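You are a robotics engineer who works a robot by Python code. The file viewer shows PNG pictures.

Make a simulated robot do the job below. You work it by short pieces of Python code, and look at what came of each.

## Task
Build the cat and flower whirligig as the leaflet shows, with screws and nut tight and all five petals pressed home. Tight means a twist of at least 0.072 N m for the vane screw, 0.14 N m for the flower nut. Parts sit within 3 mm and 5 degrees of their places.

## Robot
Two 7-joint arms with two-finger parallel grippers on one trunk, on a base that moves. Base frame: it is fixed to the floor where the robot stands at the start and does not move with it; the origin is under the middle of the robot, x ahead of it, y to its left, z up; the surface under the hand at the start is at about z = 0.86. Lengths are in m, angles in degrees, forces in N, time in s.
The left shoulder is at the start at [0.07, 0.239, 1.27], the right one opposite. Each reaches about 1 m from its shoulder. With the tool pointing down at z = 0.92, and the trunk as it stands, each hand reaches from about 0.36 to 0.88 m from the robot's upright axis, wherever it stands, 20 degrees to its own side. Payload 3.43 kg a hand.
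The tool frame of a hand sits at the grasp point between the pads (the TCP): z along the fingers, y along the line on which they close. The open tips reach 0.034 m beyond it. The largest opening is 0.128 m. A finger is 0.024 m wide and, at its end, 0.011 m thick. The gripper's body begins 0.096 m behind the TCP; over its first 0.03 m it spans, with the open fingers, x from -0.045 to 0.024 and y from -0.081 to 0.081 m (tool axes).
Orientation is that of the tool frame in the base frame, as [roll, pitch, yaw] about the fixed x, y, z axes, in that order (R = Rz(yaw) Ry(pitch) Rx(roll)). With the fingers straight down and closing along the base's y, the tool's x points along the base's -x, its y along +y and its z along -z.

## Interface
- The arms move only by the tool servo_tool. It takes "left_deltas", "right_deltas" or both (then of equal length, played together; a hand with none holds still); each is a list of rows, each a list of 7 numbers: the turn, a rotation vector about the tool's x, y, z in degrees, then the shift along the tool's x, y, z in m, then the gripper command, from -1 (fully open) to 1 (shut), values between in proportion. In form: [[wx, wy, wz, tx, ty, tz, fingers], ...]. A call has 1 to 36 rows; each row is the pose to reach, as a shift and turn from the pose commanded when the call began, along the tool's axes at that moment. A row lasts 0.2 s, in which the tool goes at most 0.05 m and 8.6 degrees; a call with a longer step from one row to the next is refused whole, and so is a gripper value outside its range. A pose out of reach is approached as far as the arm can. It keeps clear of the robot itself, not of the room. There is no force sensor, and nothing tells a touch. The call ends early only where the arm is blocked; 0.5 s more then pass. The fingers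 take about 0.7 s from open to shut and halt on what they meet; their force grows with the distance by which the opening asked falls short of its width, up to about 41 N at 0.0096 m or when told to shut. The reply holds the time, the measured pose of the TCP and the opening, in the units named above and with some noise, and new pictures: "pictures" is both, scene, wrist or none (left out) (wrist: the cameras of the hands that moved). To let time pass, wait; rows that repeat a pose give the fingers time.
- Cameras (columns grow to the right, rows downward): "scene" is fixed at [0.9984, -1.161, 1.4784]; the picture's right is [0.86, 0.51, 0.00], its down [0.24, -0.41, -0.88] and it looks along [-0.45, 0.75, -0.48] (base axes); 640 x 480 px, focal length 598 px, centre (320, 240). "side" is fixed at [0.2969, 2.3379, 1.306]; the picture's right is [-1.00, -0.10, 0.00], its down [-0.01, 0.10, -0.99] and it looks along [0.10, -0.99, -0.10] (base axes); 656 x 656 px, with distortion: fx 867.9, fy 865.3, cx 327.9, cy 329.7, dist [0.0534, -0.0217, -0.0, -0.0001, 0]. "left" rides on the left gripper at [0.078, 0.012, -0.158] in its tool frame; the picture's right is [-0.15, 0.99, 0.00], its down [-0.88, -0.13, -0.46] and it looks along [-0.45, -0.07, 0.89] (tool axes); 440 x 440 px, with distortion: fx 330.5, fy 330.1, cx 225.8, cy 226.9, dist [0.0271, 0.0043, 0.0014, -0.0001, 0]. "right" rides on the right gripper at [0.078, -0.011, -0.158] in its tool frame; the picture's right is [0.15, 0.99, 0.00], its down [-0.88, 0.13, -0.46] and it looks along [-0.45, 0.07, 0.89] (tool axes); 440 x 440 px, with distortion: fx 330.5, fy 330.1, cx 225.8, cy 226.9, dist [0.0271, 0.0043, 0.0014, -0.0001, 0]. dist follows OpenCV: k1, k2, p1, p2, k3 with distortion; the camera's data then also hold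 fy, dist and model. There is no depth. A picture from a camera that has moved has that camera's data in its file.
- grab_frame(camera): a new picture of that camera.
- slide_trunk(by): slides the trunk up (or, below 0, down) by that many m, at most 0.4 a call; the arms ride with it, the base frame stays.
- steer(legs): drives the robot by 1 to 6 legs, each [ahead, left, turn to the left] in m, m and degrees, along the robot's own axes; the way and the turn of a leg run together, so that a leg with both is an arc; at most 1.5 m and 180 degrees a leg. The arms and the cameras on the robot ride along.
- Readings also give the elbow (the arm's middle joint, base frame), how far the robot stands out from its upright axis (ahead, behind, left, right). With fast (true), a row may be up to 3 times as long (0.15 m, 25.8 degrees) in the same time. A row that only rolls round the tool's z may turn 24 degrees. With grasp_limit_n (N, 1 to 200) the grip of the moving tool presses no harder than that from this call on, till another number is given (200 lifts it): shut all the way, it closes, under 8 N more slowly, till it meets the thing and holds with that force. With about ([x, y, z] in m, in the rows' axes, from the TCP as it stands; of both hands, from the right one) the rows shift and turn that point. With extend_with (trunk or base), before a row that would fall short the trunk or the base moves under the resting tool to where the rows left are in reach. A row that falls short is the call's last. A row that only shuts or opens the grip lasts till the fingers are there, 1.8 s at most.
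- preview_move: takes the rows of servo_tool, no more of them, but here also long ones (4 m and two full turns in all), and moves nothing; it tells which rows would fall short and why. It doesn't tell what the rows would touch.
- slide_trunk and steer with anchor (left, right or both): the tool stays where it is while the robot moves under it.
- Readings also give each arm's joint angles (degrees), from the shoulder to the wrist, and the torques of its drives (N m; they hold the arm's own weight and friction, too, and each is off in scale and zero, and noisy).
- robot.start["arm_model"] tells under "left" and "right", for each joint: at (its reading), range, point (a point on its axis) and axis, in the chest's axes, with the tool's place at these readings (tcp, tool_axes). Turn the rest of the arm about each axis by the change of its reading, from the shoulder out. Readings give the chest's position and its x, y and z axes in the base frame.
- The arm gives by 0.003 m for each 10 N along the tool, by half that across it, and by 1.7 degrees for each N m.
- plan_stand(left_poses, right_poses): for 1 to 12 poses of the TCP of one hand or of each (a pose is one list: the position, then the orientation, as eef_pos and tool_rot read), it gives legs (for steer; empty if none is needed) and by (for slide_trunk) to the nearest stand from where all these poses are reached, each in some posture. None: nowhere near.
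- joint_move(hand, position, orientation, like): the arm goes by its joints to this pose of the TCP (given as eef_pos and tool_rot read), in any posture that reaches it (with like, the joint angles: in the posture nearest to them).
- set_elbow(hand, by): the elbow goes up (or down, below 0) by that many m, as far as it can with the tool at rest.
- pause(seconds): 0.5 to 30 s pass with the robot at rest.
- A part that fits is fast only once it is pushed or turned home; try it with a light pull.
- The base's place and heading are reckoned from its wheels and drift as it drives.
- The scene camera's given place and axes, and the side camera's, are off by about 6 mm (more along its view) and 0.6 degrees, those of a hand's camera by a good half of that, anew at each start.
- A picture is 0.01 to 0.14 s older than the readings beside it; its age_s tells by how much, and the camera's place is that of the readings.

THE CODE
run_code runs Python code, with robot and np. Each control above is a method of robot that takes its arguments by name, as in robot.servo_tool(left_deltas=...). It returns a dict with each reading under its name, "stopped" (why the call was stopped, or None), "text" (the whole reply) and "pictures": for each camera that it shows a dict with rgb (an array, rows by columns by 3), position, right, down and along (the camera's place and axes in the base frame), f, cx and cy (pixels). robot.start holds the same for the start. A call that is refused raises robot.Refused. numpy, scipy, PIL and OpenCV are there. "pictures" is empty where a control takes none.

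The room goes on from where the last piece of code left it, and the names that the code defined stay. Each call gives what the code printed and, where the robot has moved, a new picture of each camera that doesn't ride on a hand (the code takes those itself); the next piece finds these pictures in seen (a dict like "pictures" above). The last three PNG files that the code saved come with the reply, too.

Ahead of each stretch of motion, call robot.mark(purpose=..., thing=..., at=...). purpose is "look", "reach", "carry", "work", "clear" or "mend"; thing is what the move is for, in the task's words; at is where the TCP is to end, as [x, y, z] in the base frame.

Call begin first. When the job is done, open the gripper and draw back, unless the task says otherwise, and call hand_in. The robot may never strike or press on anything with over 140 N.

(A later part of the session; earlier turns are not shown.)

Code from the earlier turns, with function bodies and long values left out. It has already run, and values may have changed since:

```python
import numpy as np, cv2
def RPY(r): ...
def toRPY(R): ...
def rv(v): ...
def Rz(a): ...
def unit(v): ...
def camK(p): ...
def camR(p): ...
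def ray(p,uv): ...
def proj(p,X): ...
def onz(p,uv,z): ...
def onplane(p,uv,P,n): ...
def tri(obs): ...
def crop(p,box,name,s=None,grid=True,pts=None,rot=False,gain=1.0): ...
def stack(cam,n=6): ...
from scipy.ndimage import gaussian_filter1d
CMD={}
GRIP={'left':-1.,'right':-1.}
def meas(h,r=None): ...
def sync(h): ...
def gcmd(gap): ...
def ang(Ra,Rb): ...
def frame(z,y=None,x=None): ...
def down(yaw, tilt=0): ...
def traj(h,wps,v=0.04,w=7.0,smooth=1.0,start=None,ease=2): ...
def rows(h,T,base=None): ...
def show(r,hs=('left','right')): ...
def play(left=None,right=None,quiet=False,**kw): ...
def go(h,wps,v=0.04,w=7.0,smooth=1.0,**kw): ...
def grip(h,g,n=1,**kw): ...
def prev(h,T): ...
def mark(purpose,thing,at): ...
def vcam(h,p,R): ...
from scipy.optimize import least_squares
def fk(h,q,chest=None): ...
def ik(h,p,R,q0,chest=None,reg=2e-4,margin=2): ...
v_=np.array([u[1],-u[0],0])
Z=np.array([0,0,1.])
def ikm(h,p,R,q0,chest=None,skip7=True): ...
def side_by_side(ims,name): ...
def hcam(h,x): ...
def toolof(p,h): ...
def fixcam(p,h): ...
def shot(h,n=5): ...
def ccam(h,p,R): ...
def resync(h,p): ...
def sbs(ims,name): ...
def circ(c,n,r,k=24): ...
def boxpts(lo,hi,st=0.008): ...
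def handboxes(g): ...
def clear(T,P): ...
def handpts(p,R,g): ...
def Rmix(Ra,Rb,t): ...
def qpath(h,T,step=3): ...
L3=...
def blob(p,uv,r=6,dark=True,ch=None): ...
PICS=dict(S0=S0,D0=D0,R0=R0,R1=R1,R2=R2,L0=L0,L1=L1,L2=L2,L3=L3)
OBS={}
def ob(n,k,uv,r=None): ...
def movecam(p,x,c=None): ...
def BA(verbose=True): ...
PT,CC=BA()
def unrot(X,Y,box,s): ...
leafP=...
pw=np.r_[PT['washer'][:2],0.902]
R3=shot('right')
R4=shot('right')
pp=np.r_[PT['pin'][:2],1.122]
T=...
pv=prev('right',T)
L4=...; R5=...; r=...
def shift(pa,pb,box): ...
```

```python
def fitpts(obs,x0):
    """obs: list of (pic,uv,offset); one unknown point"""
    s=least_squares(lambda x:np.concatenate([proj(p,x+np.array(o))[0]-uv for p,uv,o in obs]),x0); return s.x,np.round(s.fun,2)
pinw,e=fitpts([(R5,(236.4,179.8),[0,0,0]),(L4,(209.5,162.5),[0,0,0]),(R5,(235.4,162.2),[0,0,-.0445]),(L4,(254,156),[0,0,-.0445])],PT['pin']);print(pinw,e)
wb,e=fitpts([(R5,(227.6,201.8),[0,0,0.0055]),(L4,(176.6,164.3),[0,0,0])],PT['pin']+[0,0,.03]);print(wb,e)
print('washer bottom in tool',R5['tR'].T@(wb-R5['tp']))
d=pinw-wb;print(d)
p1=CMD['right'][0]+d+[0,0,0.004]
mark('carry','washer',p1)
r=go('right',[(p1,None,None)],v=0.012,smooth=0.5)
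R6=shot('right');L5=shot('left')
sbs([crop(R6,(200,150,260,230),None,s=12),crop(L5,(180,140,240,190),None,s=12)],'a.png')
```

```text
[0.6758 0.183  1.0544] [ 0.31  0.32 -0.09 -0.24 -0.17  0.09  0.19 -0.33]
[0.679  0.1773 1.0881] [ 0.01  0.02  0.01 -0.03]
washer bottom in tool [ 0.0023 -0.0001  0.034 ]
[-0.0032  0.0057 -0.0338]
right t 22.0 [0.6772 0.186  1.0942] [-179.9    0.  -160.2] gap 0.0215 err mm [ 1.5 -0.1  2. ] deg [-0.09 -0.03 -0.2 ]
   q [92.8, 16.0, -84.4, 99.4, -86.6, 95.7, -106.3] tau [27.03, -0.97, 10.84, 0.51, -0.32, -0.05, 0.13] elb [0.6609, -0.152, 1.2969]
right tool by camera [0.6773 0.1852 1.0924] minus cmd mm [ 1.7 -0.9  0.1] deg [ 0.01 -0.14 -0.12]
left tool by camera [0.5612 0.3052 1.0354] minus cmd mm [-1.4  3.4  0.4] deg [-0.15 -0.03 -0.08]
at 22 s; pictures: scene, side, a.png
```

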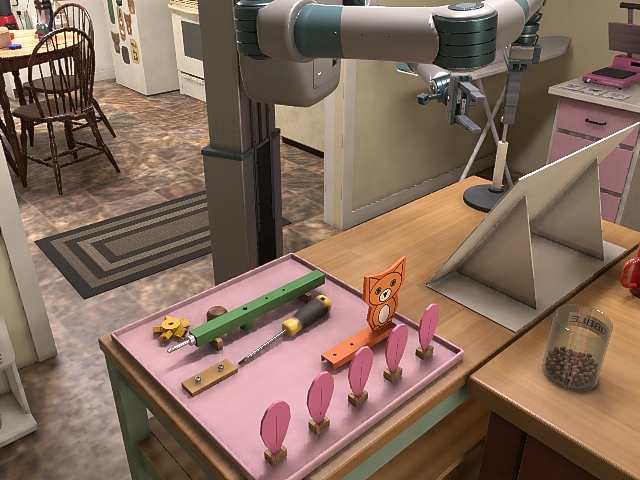

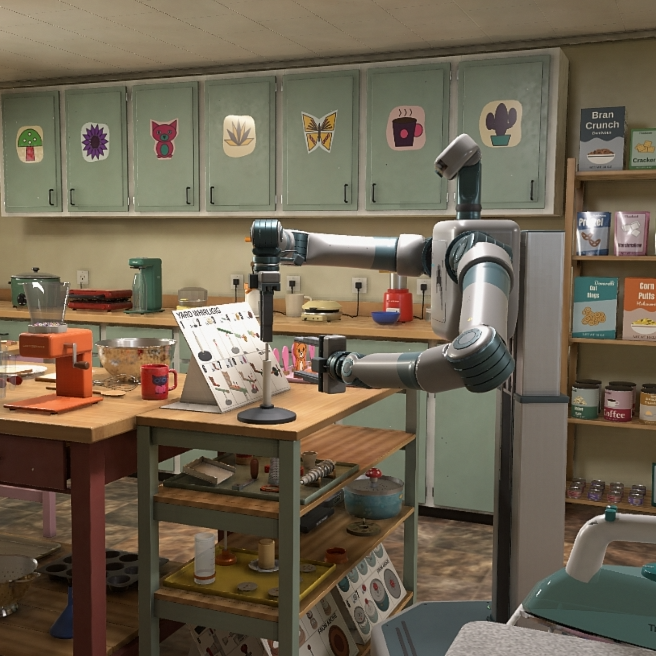

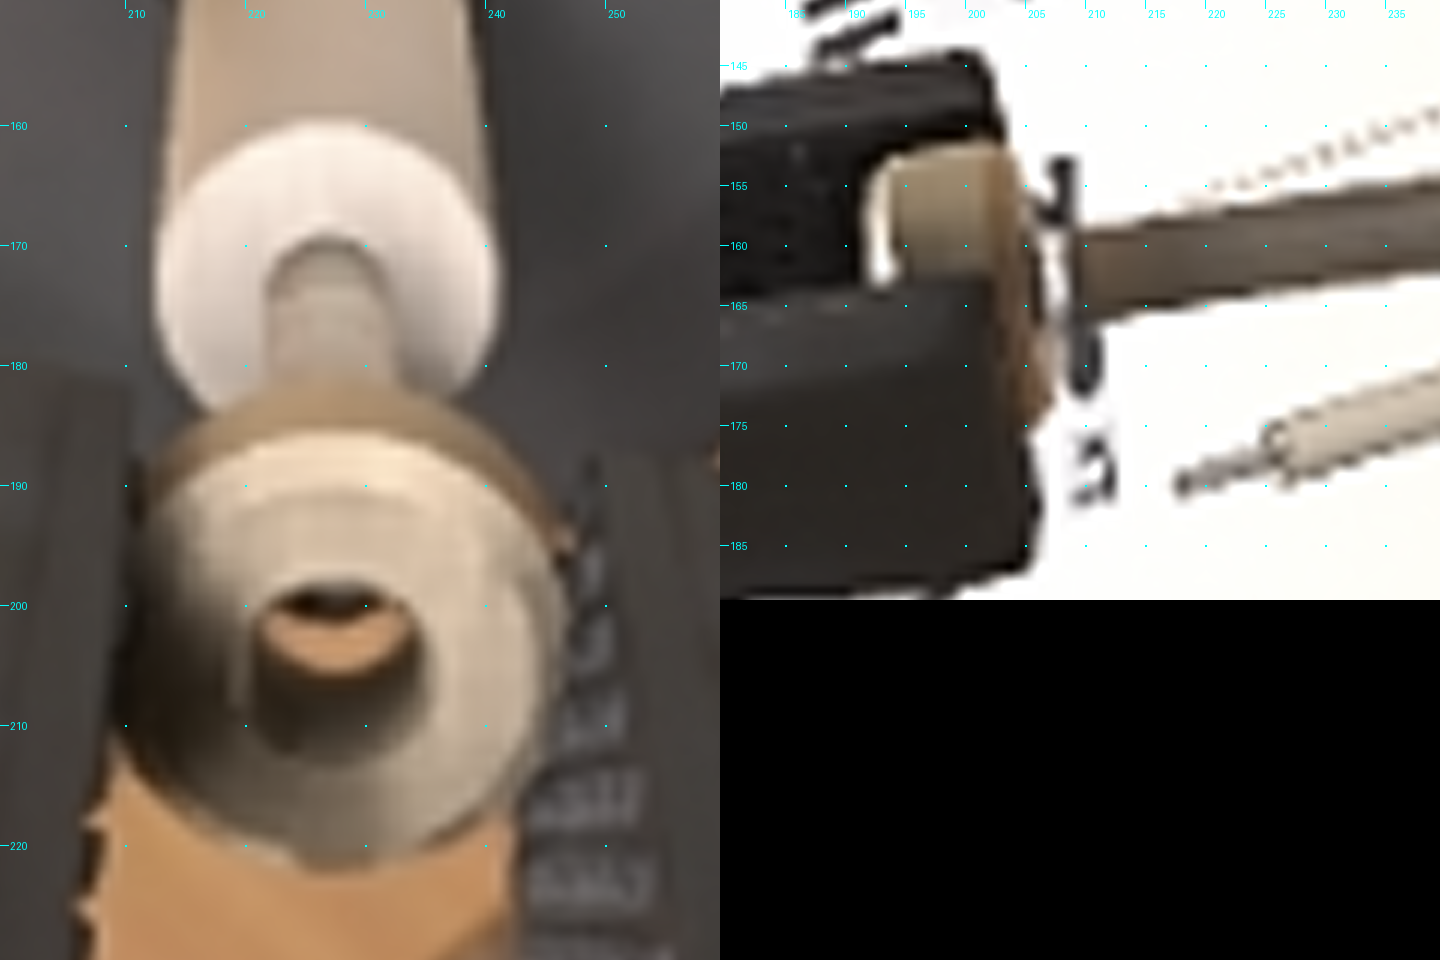

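```python
p2=CMD['right'][0]+[0,0,-0.0475]
mark('carry','washer',p2)
r=go('right',[(p2,None,None)],v=0.006,smooth=0.5)
R7=shot('right');L6=shot('left')
sbs([crop(R7,(190,150,270,240),None,s=9),crop(L6,(200,125,290,195),None,s=9)],'a.png')
```

```text
right t 24.8 [0.6782 0.1857 1.047 ] [-179.9    0.  -160.1] gap 0.0215 err mm [ 2.5 -0.4  2.3] deg [-0.09 -0.03 -0.1 ]
   q [89.1, 16.2, -86.7, 99.9, -90.6, 93.0, -106.3] tau [26.35, -0.81, 9.93, 0.53, -0.49, -0.2, 0.13] elb [0.6619, -0.1543, 1.2661]
right tool by camera [0.6774 0.1864 1.0463] minus cmd mm [1.8 0.3 1.5] deg [-0.07 -0.03 -0.01]
left tool by camera [0.5611 0.3052 1.0354] minus cmd mm [-1.5  3.4  0.4] deg [-0.14 -0.03 -0.07]
at 25 s; pictures: scene, side, a.png
```

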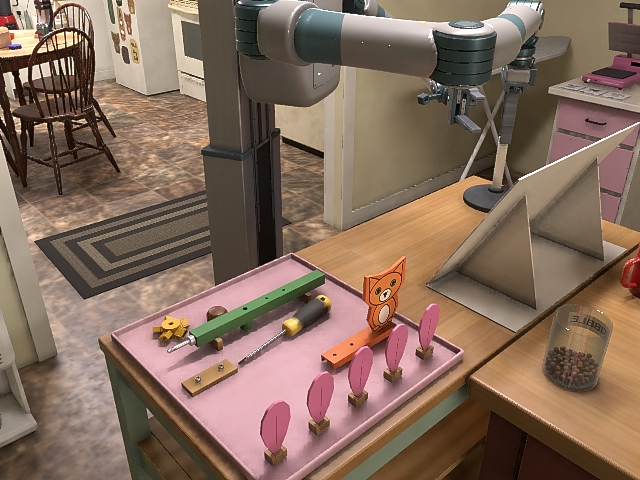

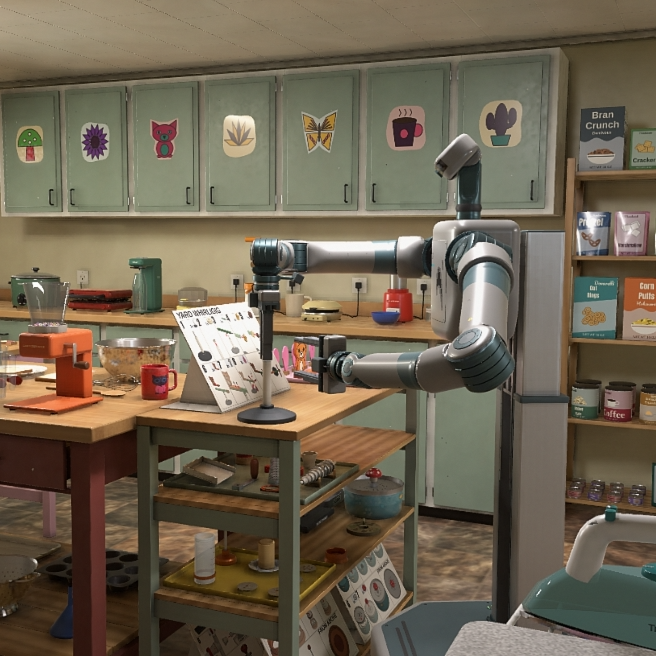

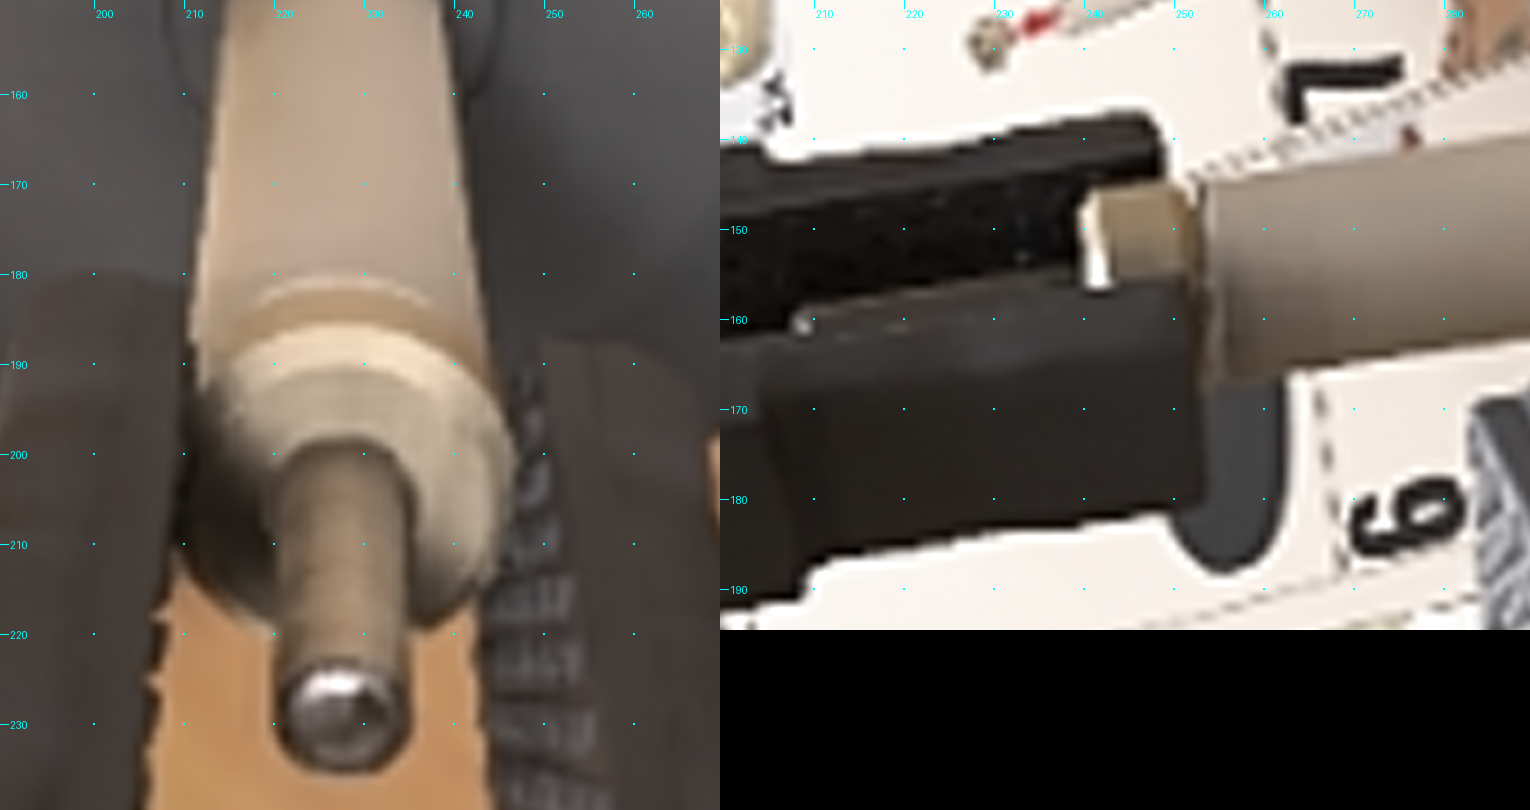

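```python
PIN_R=dict(cmd=CMD['right'][0].copy(),R=CMD['right'][1].copy())
ub=unit(np.r_[(PT['b2']-PT['bp'])[:2],0]); print(ub,np.degrees(np.arctan2(ub[1],ub[0])))
yawb=np.degrees(np.arctan2(ub[1],ub[0]))-180
gb=PT['bp']+0.02*ub; gb[2]=0.915
p0=CMD['right'][0].copy()
mark('clear','washer',p0+[0,0,0.07])
grip('right',gcmd(0.036),quiet=True)
T=traj('right',[(p0+[0,0,0.085],None,None,0.7),(np.array([0.60,-0.10,1.14]),down(-30),None),(gb+[0.01,0.04,0.13],down(-95),None),(gb+[0,0,0.065],down(yawb),gcmd(0.04),0.7)],v=0.043,w=8,smooth=1.2)
standP=np.array([[0.677,0.184,z] for z in np.arange(0.87,1.056,0.005)])
print(len(T),clear(T,leafP),clear(T,standP),clear(T,handpts(*CMD['left'],GRIP['left'])))
pv=prev('right',T)
if 'every row' in pv['text']:
    mark('reach','beam',T[-1][0])
    r=play(right=T); R8=shot('right'); L7=shot('left')
    crop(R8,(0,0,440,330),'a.png',s=3)
    crop(L7,(200,125,290,195),'b.png',s=9)
```

```text
[0.28 0.96 0.  ] 73.7388088863461
26 (np.float64(0.1605), 0, 'f2') (np.float64(0.0156), 0, 'f2') (np.float64(0.0736), 0, 'body')
every row is in reach
right t 32.0 [ 0.4804 -0.5192  0.9791] [-179.9   -0.4   74. ] gap 0.0397 err mm [ 1.9  1.2 -0.9] deg [ 0.41 -0.02  0.26]
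   q [90.1, 115.7, -98.8, 118.0, -93.9, 82.2, -61.5] tau [-1.72, 0.71, 9.67, 0.85, -0.28, -0.03, 0.11] elb [0.1481, -0.5614, 1.2661]
right tool by camera [ 0.4788 -0.5205  0.9794] minus cmd mm [ 0.3 -0.1 -0.6] deg [0.31 0.08 0.32]
left tool by camera [0.5627 0.3023 1.0352] minus cmd mm [0.1 0.4 0.1] deg [-0.08 -0.01  0.01]
at 32 s; pictures: scene, side, a.png, b.png
```

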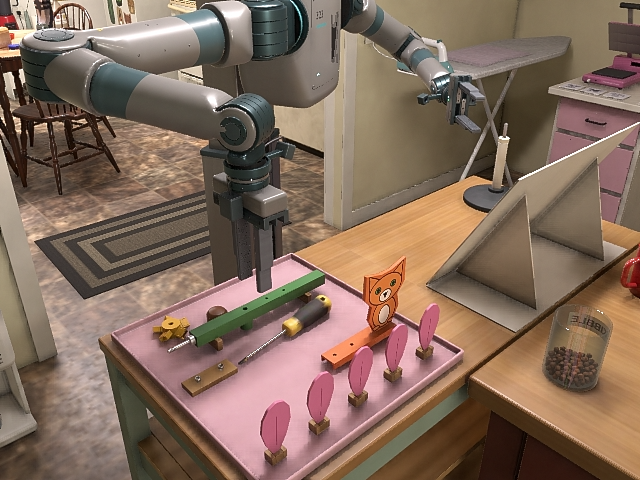

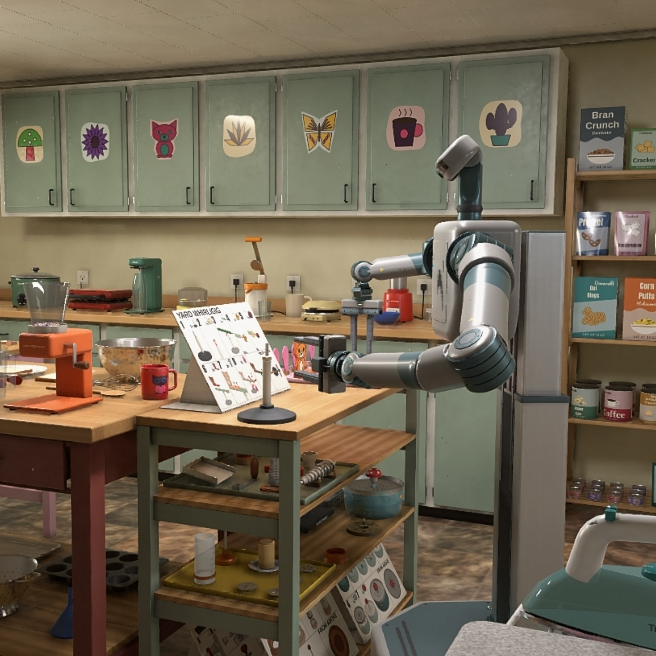

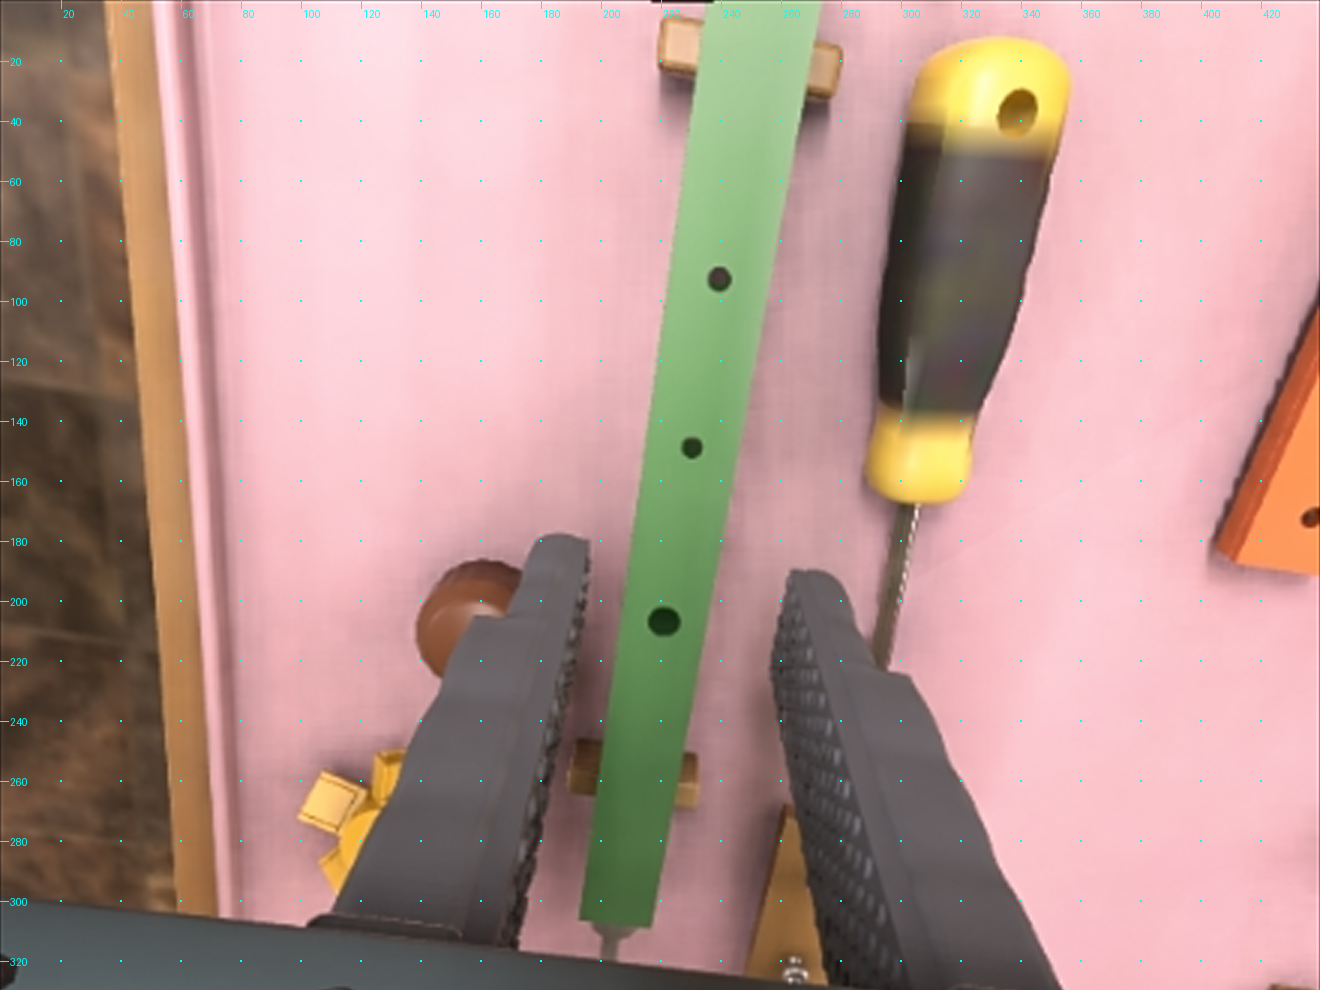

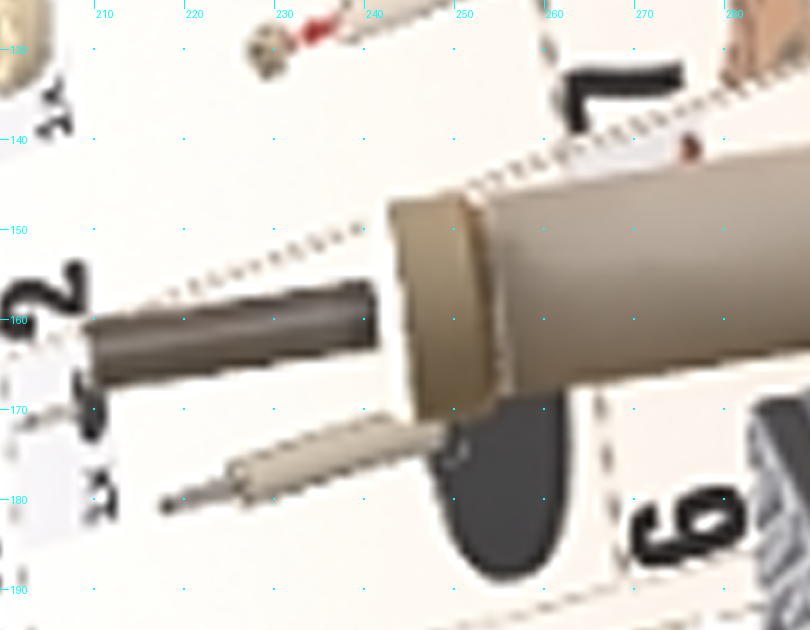

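```python
PICS['R8']=R8
ob('bp','R8',(221,206.7),8);ob('b1','R8',(230.3,148.7),6);ob('b2','R8',(239.3,92.7),6);ob('v1','R8',(436.5,171.8),4)
ob('washer','R3',(226.2,206.0))
PT,CC=BA()
for k,v in PT.items(): print(k,v)
for k,uv in dict(bp=OBS['bp']['R8'],b1=OBS['b1']['R8'],b2=OBS['b2']['R8'],nl=(193.3,306),nr=(217.3,308.7),l=(206.3,205),r=(235.6,208.5)).items():
    X=onz(CC['R8'],uv,PT['bp'][2]); print(k,X,np.round([(X-PT['bp'])@ub*1000,(X-PT['bp'])@v_*1000],1))
gb=PT['bp']+0.02*ub; gb[2]=0.915
mark('reach','beam',gb)
r=go('right',[(gb-[0.0005,0.0003,-0.0005],down(yawb-0.3),gcmd(0.036))],v=0.02,smooth=0.6)
r=grip('right',1,grasp_limit_n=30)
R9=shot('right')
crop(R9,(120,60,330,330),'a.png',s=4)
```

```text
bp R8 [220.9  206.73] 10.1
b1 R8 [230.2  148.84] 6.9
b2 R8 [239.39  92.67] 8.0
v1 R8 [436.7  172.19] 6.3
  res be R1 [-0.72 -0.13]
right [ 0.0578 -1.2839  2.2917  0.1116  0.1978 -0.0907] 
left [-3.8325 -1.3021  4.7002 -0.1758 -0.0016  0.1185] 
S [-6.7788 -8.5248 -7.5431 -0.1519 -0.0081 -0.1652] 
D [ 0.5937 -0.0215  0.6957 -0.2378 -0.2566  0.2263] 
odo [-0.0933  2.5117 -0.2701  0.9491]
washer [ 0.4792 -0.3766  0.877 ]
bp [ 0.472  -0.5396  0.9041]
b1 [ 0.4845 -0.4968  0.9041]
b2 [ 0.4949 -0.4614  0.9041]
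v1 [ 0.6423 -0.5423  0.8811]
v2 [ 0.6532 -0.507   0.8816]
hub [ 0.375  -0.613   0.8838]
be [ 0.5089 -0.3742  0.9032]
be2 [ 0.5297 -0.3803  0.9034]
pin [0.6783 0.1807 1.0534]
post [0.6789 0.1802 1.009 ]
bp [ 0.4719 -0.5396  0.9041] [-0.1 -0. ]
b1 [ 0.4844 -0.4969  0.9041] [44.5 -0.3]
b2 [ 0.4949 -0.4615  0.9041] [81.3 -0.5]
nl [ 0.4344 -0.6314  0.9041] [-98.7  -9.6]
nr [ 0.4551 -0.6372  0.9041] [-98.4  11.9]
l [ 0.4611 -0.5368  0.9041] [ -0.4 -11.2]
r [ 0.4828 -0.5425  0.9041] [ 0.2 11.2]
right t 33.5 [ 0.4774 -0.5185  0.9148] [-179.9   -0.1   73.4] gap 0.0361 err mm [ 0.3  2.2 -0.7] deg [ 0.12  0.07 -0.04]
   q [89.2, 113.7, -109.3, 116.2, -98.8, 72.0, -59.7] tau [-0.82, 0.34, 9.0, 1.65, -0.35, -0.16, 0.16] elb [0.1606, -0.5607, 1.2588]
right t 34.5 [ 0.4785 -0.5196  0.9145] [180.   -0.2  73.4] gap 0.0211 err mm [ 1.4  1.1 -1. ] deg [ 0.19 -0.06 -0.04]
   q [89.2, 113.7, -109.3, 116.0, -98.6, 71.7, -60.0] tau [-1.38, -0.09, 9.19, 1.5, -0.25, 0.04, 0.15] elb [0.1576, -0.5608, 1.2616]
right tool by camera [ 0.4789 -0.5195  0.9144] minus cmd mm [ 1.8  1.2 -1.1] deg [ 0.22 -0.08  0.03]
at 35 s; pictures: scene, side, a.png
```

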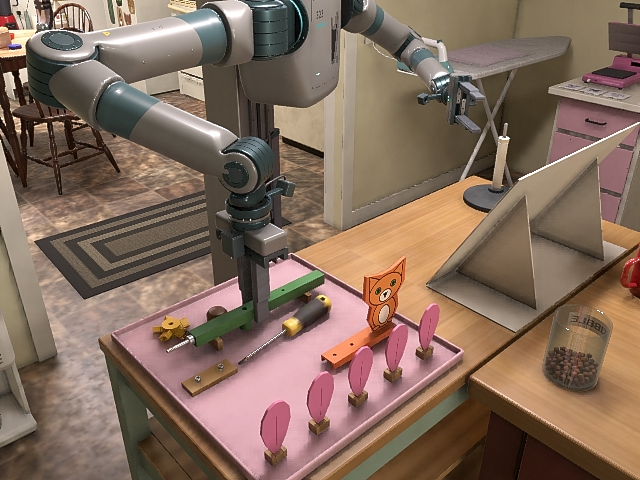

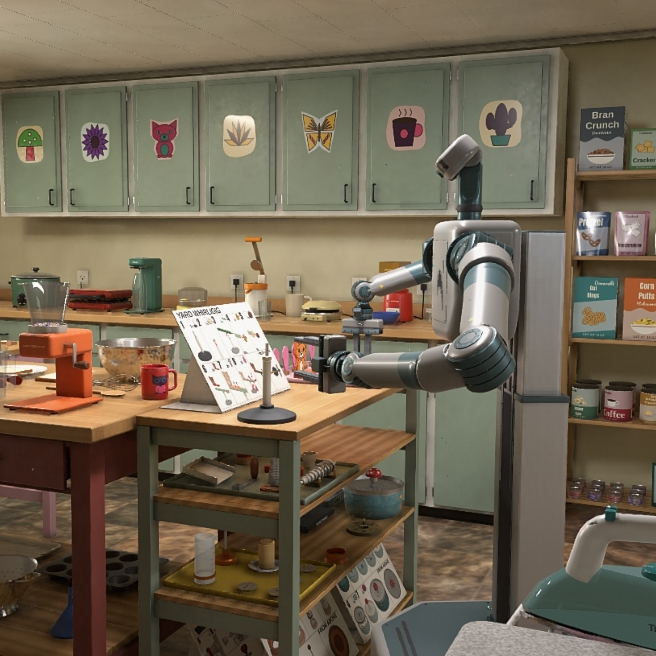

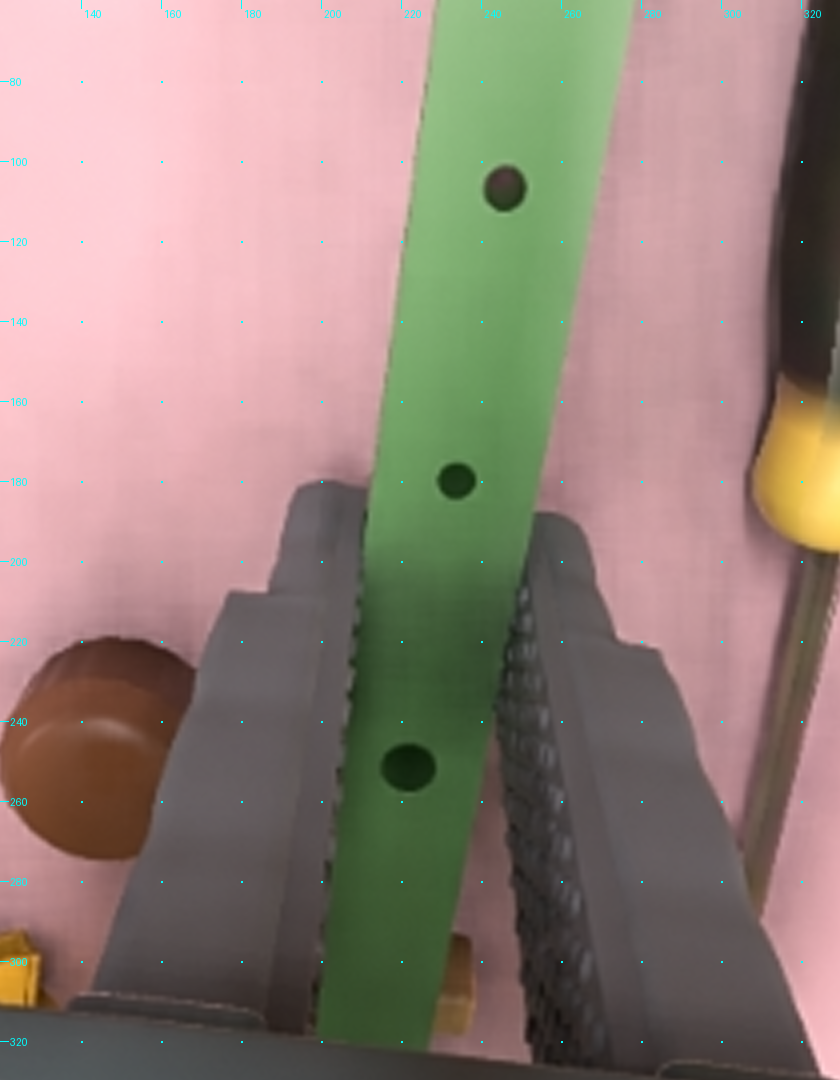

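```python
def intool(p):
    q=dict(p); q.update(ccam(p['hand'],np.zeros(3),np.eye(3))); return q
def beam_in_tool(p,guess):
    uvs=[blob(p,g,r)[0] for g,r in zip(guess,(10,8,8))]; t=intool(p)
    def f(x):
        d=rv([0,x[4],x[3]])@np.array([1.,0,0]); return np.r_[np.concatenate([proj(t,x[:3]+s*d)[0]-uv for s,uv in zip((0,.0445,.0813),uvs)]),x[4]/1.0]
    s=least_squares(f,[-.02,0,.01,0,0]); return s.x,np.round(s.fun,2),uvs
bt,e,uvs=beam_in_tool(R9,[(221.7,251.5),(233.5,180),(245.7,106.7)]);print(bt,e,uvs)
pin_c=PIN_R['cmd']+PIN_R['R']@np.array([0.0015,0,0.034]); print(pin_c)
Rb=down(yawb)
pb=np.r_[pin_c[:2],0]-Rb@np.r_[bt[:2],0]; pb[2]=1.122
p0=CMD['right'][0].copy()
T=traj('right',[(p0+[0,0,0.09],None,None,0.6),(np.array([0.57,-0.20,1.135]),Rb,None),(pb,Rb,None,0.85)],v=0.04,smooth=1.5)
print(len(T),clear(T,leafP),clear(T,standP),clear(T,handpts(*CMD['left'],GRIP['left'])))
pv=prev('right',T)
if 'every row' in pv['text']:
    mark('carry','beam',pb)
    r=play(right=T); R10=shot('right'); L8=shot('left'); D2=stack('side'); S2=stack('scene')
    crop(R10,(100,40,360,330),'a.png',s=4)
    crop(L8,(120,20,320,260),'b.png',s=5)
    crop(D2,(240,300,300,380),'c.png',s=12)
```

```text
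[-0.0221  0.      0.011   0.0304 -0.017 ] [ 0.02 -0.03 -0.05  0.05  0.02 -0.02 -0.02] [array([221.7148, 251.3576]), array([233.7297, 179.7743]), array([245.8637, 106.8116])]
[0.6742 0.1855 1.0107]
30 (np.float64(0.2016), 12, 'f1') (np.float64(0.0333), 27, 'f1') (np.float64(0.0991), 29, 'f2')
every row is in reach
right t 41.9 [0.6825 0.2081 1.123 ] [179.9  -0.3  73.5] gap 0.0211 err mm [2.1 1.4 1. ] deg [ 0.26 -0.18 -0.24]
   q [97.4, 13.1, -85.7, 94.8, -82.7, 94.9, 18.7] tau [27.55, 0.45, 10.0, -0.66, -0.23, 0.07, -0.1] elb [0.6597, -0.1292, 1.3265]
right tool by camera [0.6808 0.2078 1.1242] minus cmd mm [0.4 1.  2.2] deg [ 0.37 -0.09 -0.14]
left tool by camera [0.5628 0.3041 1.0353] minus cmd mm [0.2 2.3 0.3] deg [-0.16  0.04  0.05]
at 42 s; pictures: scene, side, a.png, b.png, c.png
```

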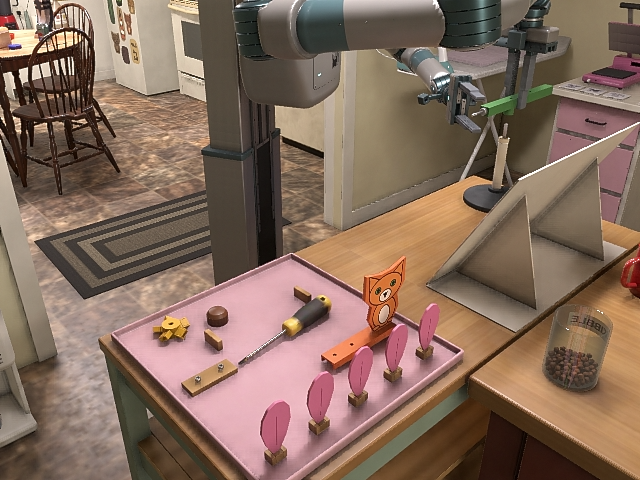

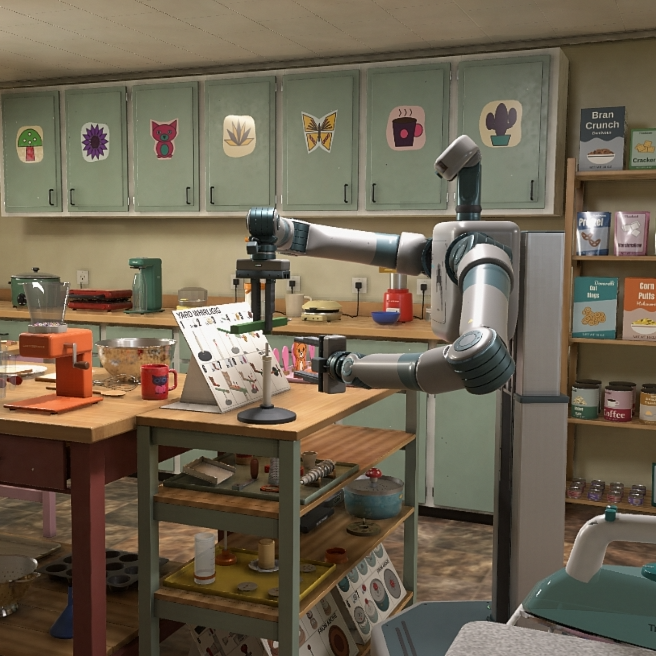

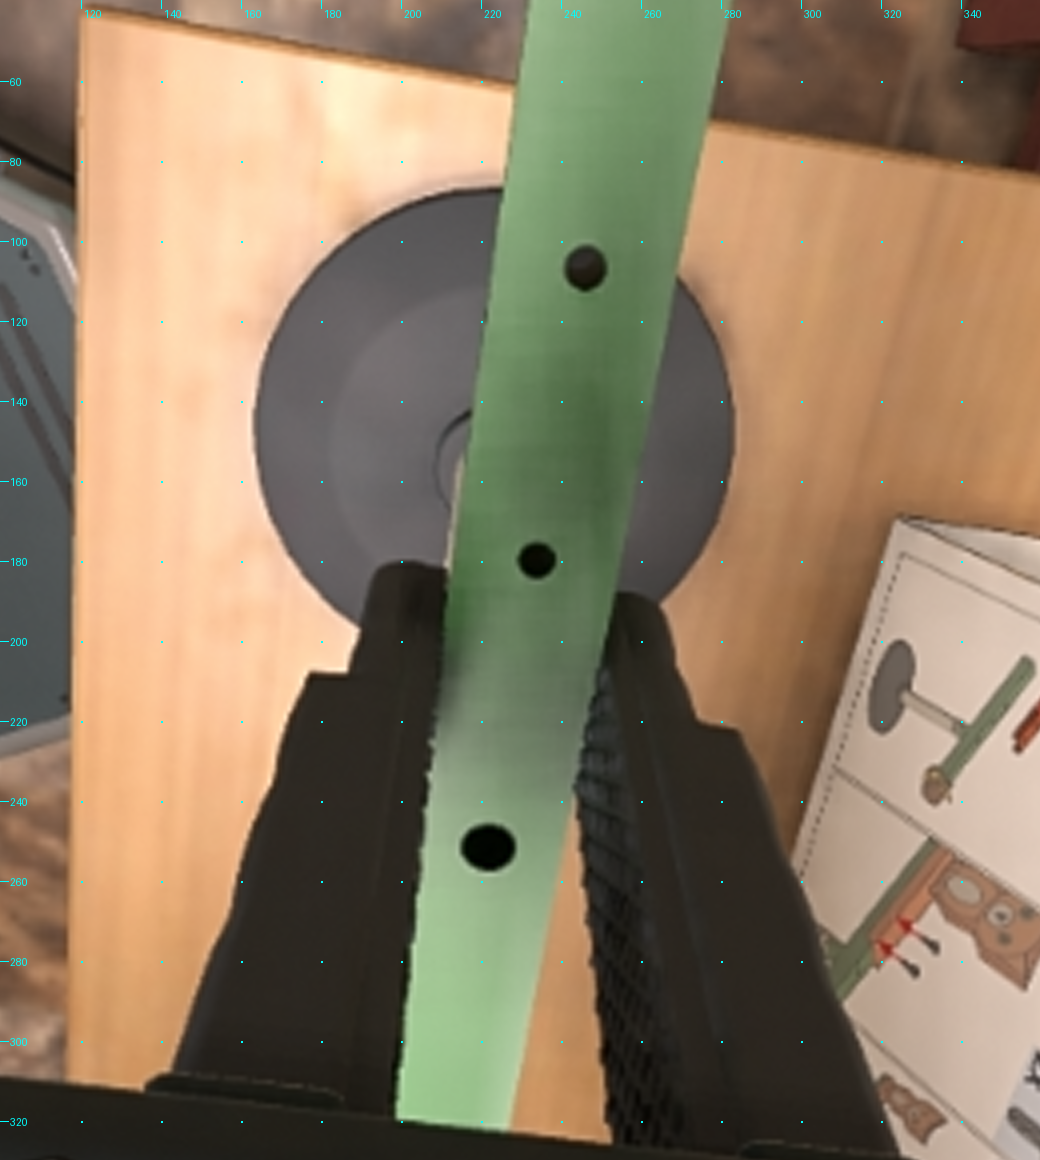

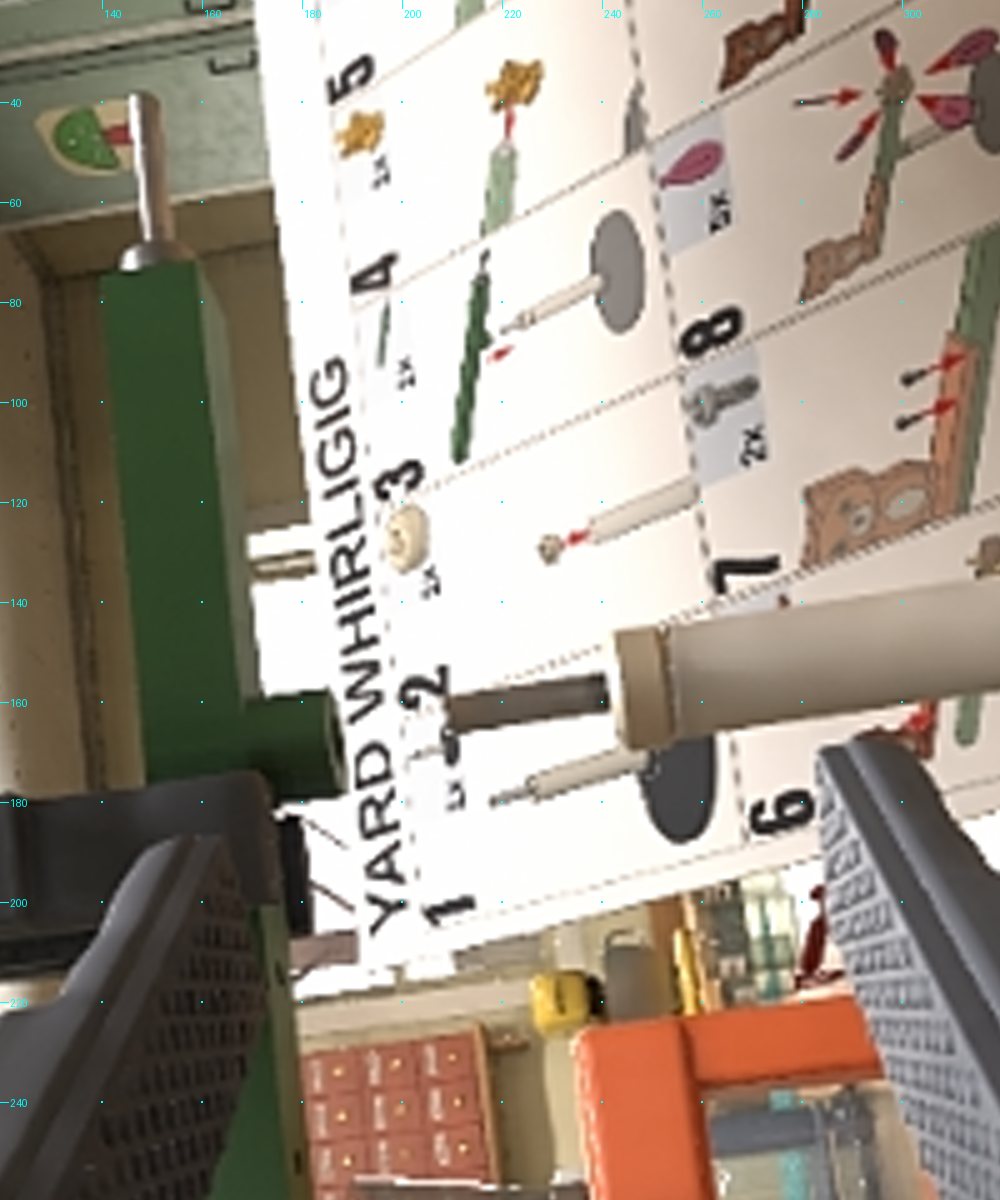

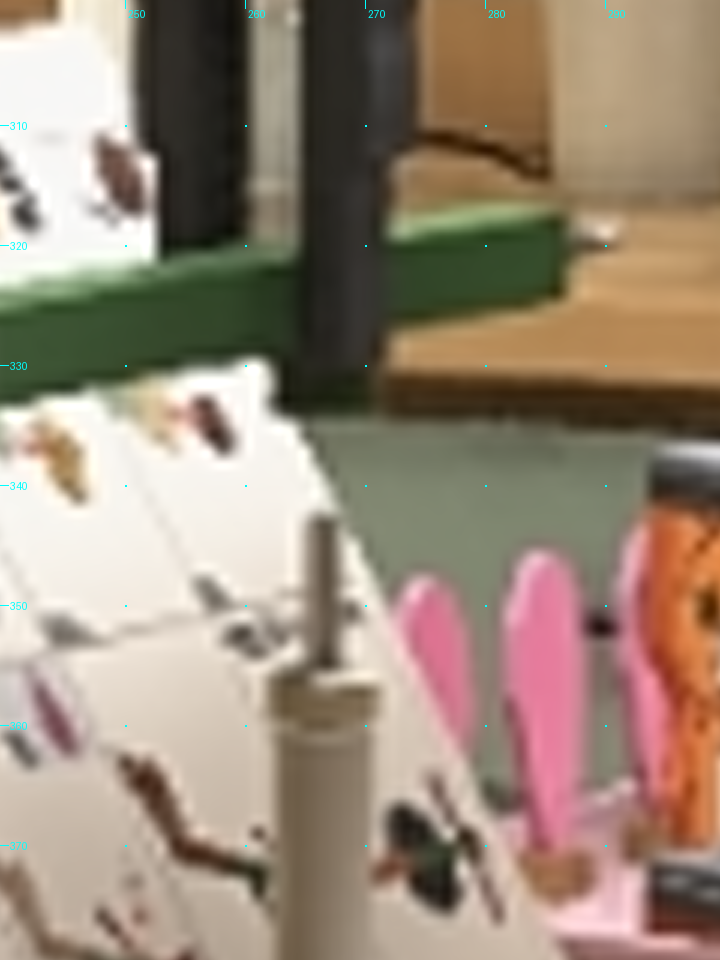

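```python
lib6=r'''
from scipy.ndimage import map_coordinates
def edges(p,uv,nrm,half=3,pol=0,wts=None):
    im=p['rgb'].astype(float); s=np.arange(-half,half+.01,0.1); out=[];st=[]
    for q,n in zip(uv,nrm):
        P=q[None]+s[:,None]*n[None]; pr=np.stack([map_coordinates(im[...,c],[P[:,1],P[:,0]],order=1,mode='nearest') for c in range(3)],1)
        g=gaussian_filter1d(pr,6,axis=0,order=1,mode='nearest')*10
        if wts is not None: m=g@np.array(wts,float); m=m*pol if pol else np.abs(m)
        else: m=g.mean(1)*pol if pol else np.linalg.norm(g,axis=1)
        i=np.argmax(m); out.append(P[i]); st.append(m[i] if 0<i<len(s)-1 else 0)
    return np.array(out),np.array(st)
def fitcurve(p,model,x0,half=3,pol=0,thr=8,prior=None,its=3,wts=None,mask=None):
    """model(x)->(points,tangents) in 3D"""
    x=np.array(x0,float)
    for it in range(its):
        P,Tn=model(x); uv=proj(p,P); t=proj(p,P+Tn*1e-4)-uv; t/=np.linalg.norm(t,axis=1)[:,None]; n=np.c_[t[:,1],-t[:,0]]
        e,st=edges(p,uv,n,half if it==0 else min(half,2),pol,wts); ok=st>thr
        if mask is not None: ok&=mask(uv)
        f=lambda x:np.r_[((proj(p,model(x)[0])-e)*n).sum(1)[ok],prior(x) if prior else []]
        s=least_squares(f,x,loss='soft_l1',f_scale=0.3,x_scale=1e-3 if False else 'jac'); x=s.x
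    return x,e[ok],np.median(np.abs(s.fun[:ok.sum()]))
def arc(c,F,r,a0,a1,k=40):
    t=np.radians(np.linspace(a0,a1,k)); return np.array(c)+r*(np.outer(np.cos(t),F[:,0])+np.outer(np.sin(t),F[:,1])),np.outer(-np.sin(t),F[:,0])+np.outer(np.cos(t),F[:,1])
def seg(a,b,k=20):
    a=np.array(a);b=np.array(b); return a+np.linspace(0,1,k)[:,None]*(b-a),np.tile(unit(b-a),(k,1))
def cat(*ms): return np.vstack([m[0] for m in ms]),np.vstack([m[1] for m in ms])
'''
open('lib6.py','w').write(lib6); exec(lib6)
I3=np.eye(3)
def basefit(p,arcs,z=0.872):
    m=lambda x:cat(*[arc([x[0],x[1],z],I3,x[2],a0,a1) for a0,a1 in arcs])
    return fitcurve(p,m,[0.677,0.185,0.075],half=5)
x,e,res=basefit(R10,[(-45,35),(115,195)]);print('R10',x,res,len(e)); xb10=x
x5,e5,res=basefit(R5,[(-30,-15),(60,150),(250,320)]);print('R5',x5,res,len(e5),'pin then',pinw)
sbs([crop(R10,(150,70,300,220),None,s=5,pts=e,grid=False),crop(R5,(150,50,320,220),None,s=5,pts=e5,grid=False)],'a.png')
bt,_,_=beam_in_tool(R10,[(221.7,251.5),(233.5,180),(245.7,106.7)]); print(bt, R10['tp']+R10['tR']@(bt[:3]+[0,0,.037]))
crop(L8,(160,145,225,190),'b.png',s=16)
```

```text
R10 [0.6736 0.1865 0.0743] 0.0991090879366262 80
R5 [0.6761 0.1826 0.0738] 0.09379731024656503 120 pin then [0.6758 0.183  1.0544]
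[-0.0221 -0.      0.0111  0.1198 -0.0546] [0.6746 0.1869 1.0759]
at 42 s; pictures: a.png, b.png
```

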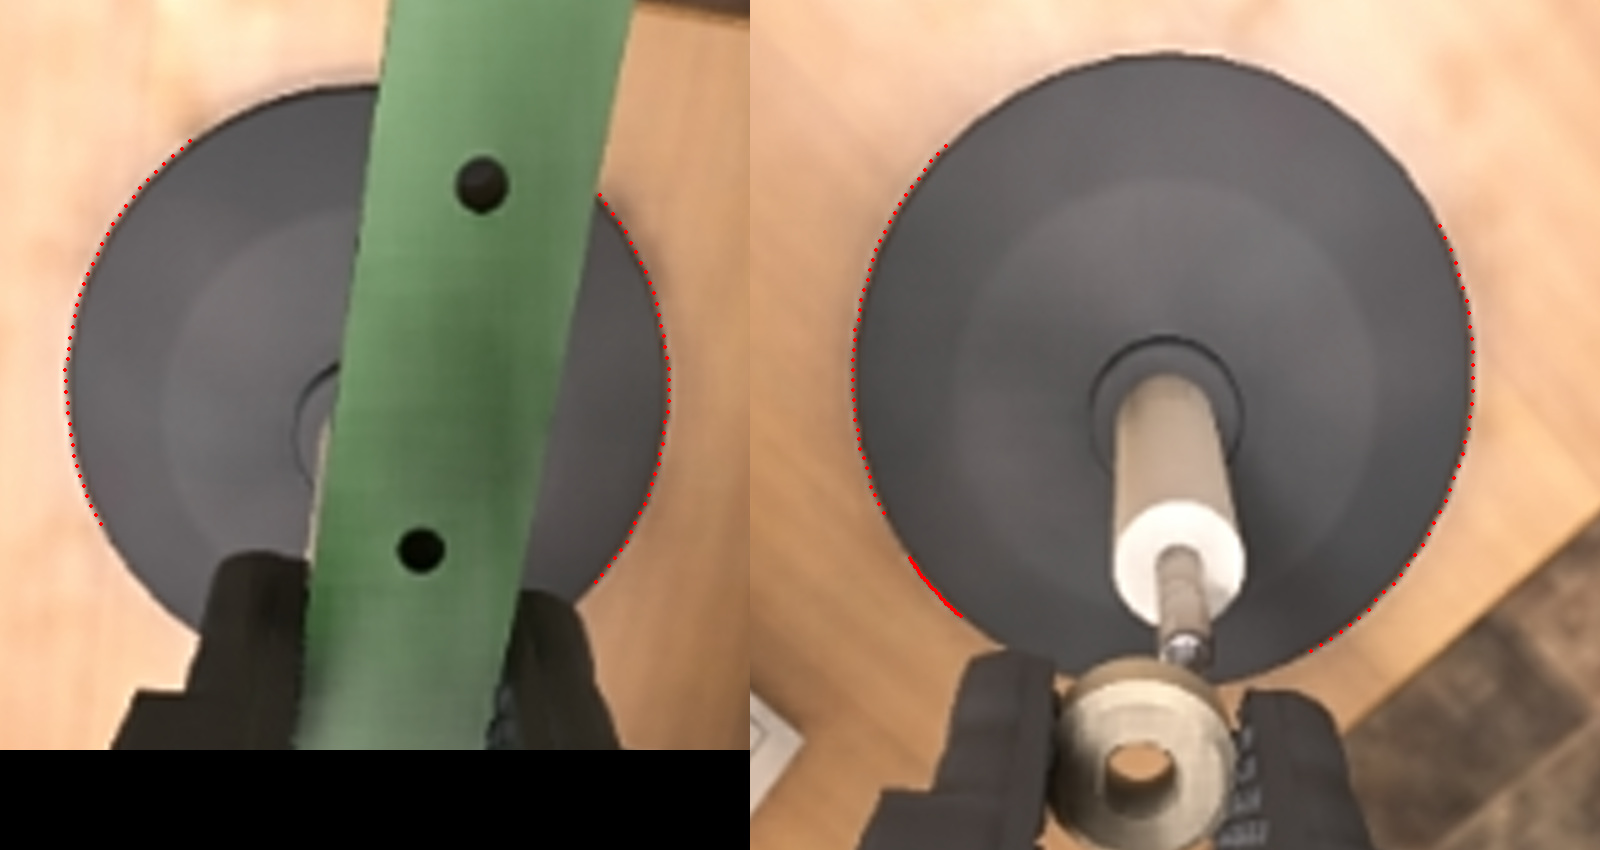

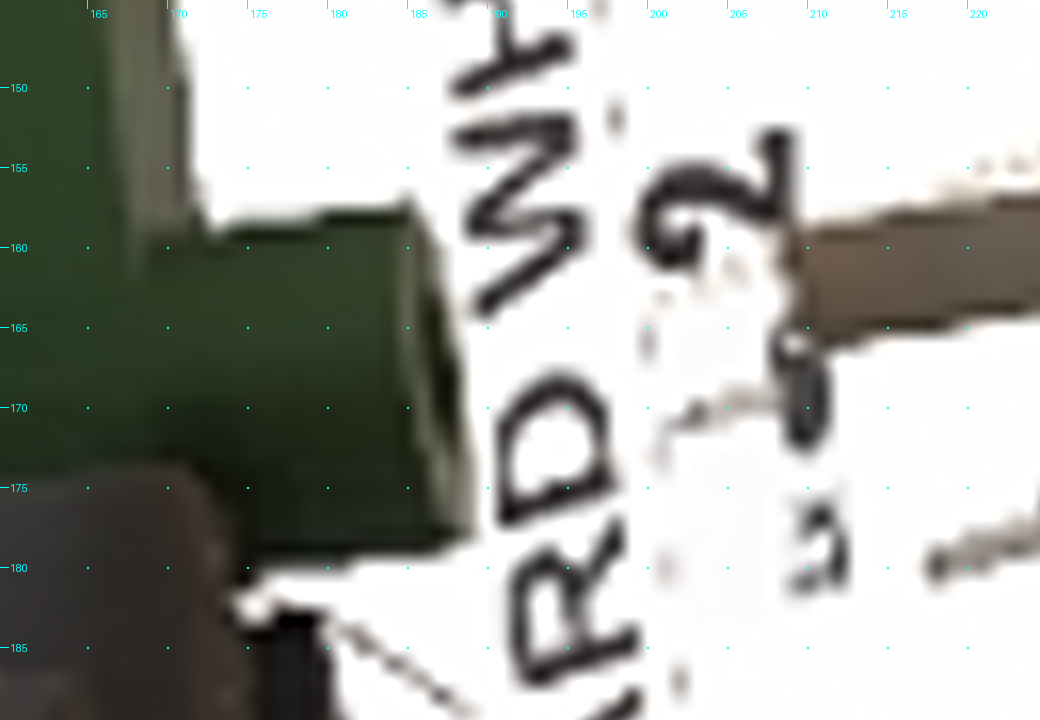

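```python
def turn_about(h,Q,pt_tool):
    p,R=CMD[h]; c=p+R@np.array(pt_tool); R2=Q@R; return c-R2@np.array(pt_tool),R2
p,R=turn_about('right',rv([-0.3,0.13,0]),[-.022,0,.048])
p=p+[-0.001,-0.0016,-0.0195]
mark('carry','beam',p)
r=go('right',[(p,R,None)],v=0.01,smooth=0.5)
R11=shot('right'); L9=shot('left')
x,e,res=basefit(R11,[(-45,35),(115,195)]);print('R11',x,res,len(e),R11['tp']+R11['tR']@(bt[:3]+[0,0,.037]))
crop(L9,(180,140,245,185),'b.png',s=16)
```

```text
right t 43.1 [0.6814 0.2068 1.104 ] [-180.     0.5   73.5] gap 0.0211 err mm [1.9 1.4 1.6] deg [-0.18  0.01 -0.24]
   q [96.1, 13.1, -86.8, 95.2, -83.7, 94.4, 18.9] tau [27.65, 0.57, 10.2, 0.2, -0.29, -0.09, 0.11] elb [0.6585, -0.1317, 1.3157]
right tool by camera [0.6807 0.2051 1.1041] minus cmd mm [ 1.2 -0.3  1.7] deg [-0.13  0.01 -0.24]
left tool by camera [0.5628 0.3042 1.0354] minus cmd mm [0.2 2.4 0.3] deg [-0.16  0.04  0.05]
R11 [0.6744 0.186  0.074 ] 0.1076862117698821 80 [0.6743 0.1836 1.0562]
at 43 s; pictures: scene, side, b.png
```

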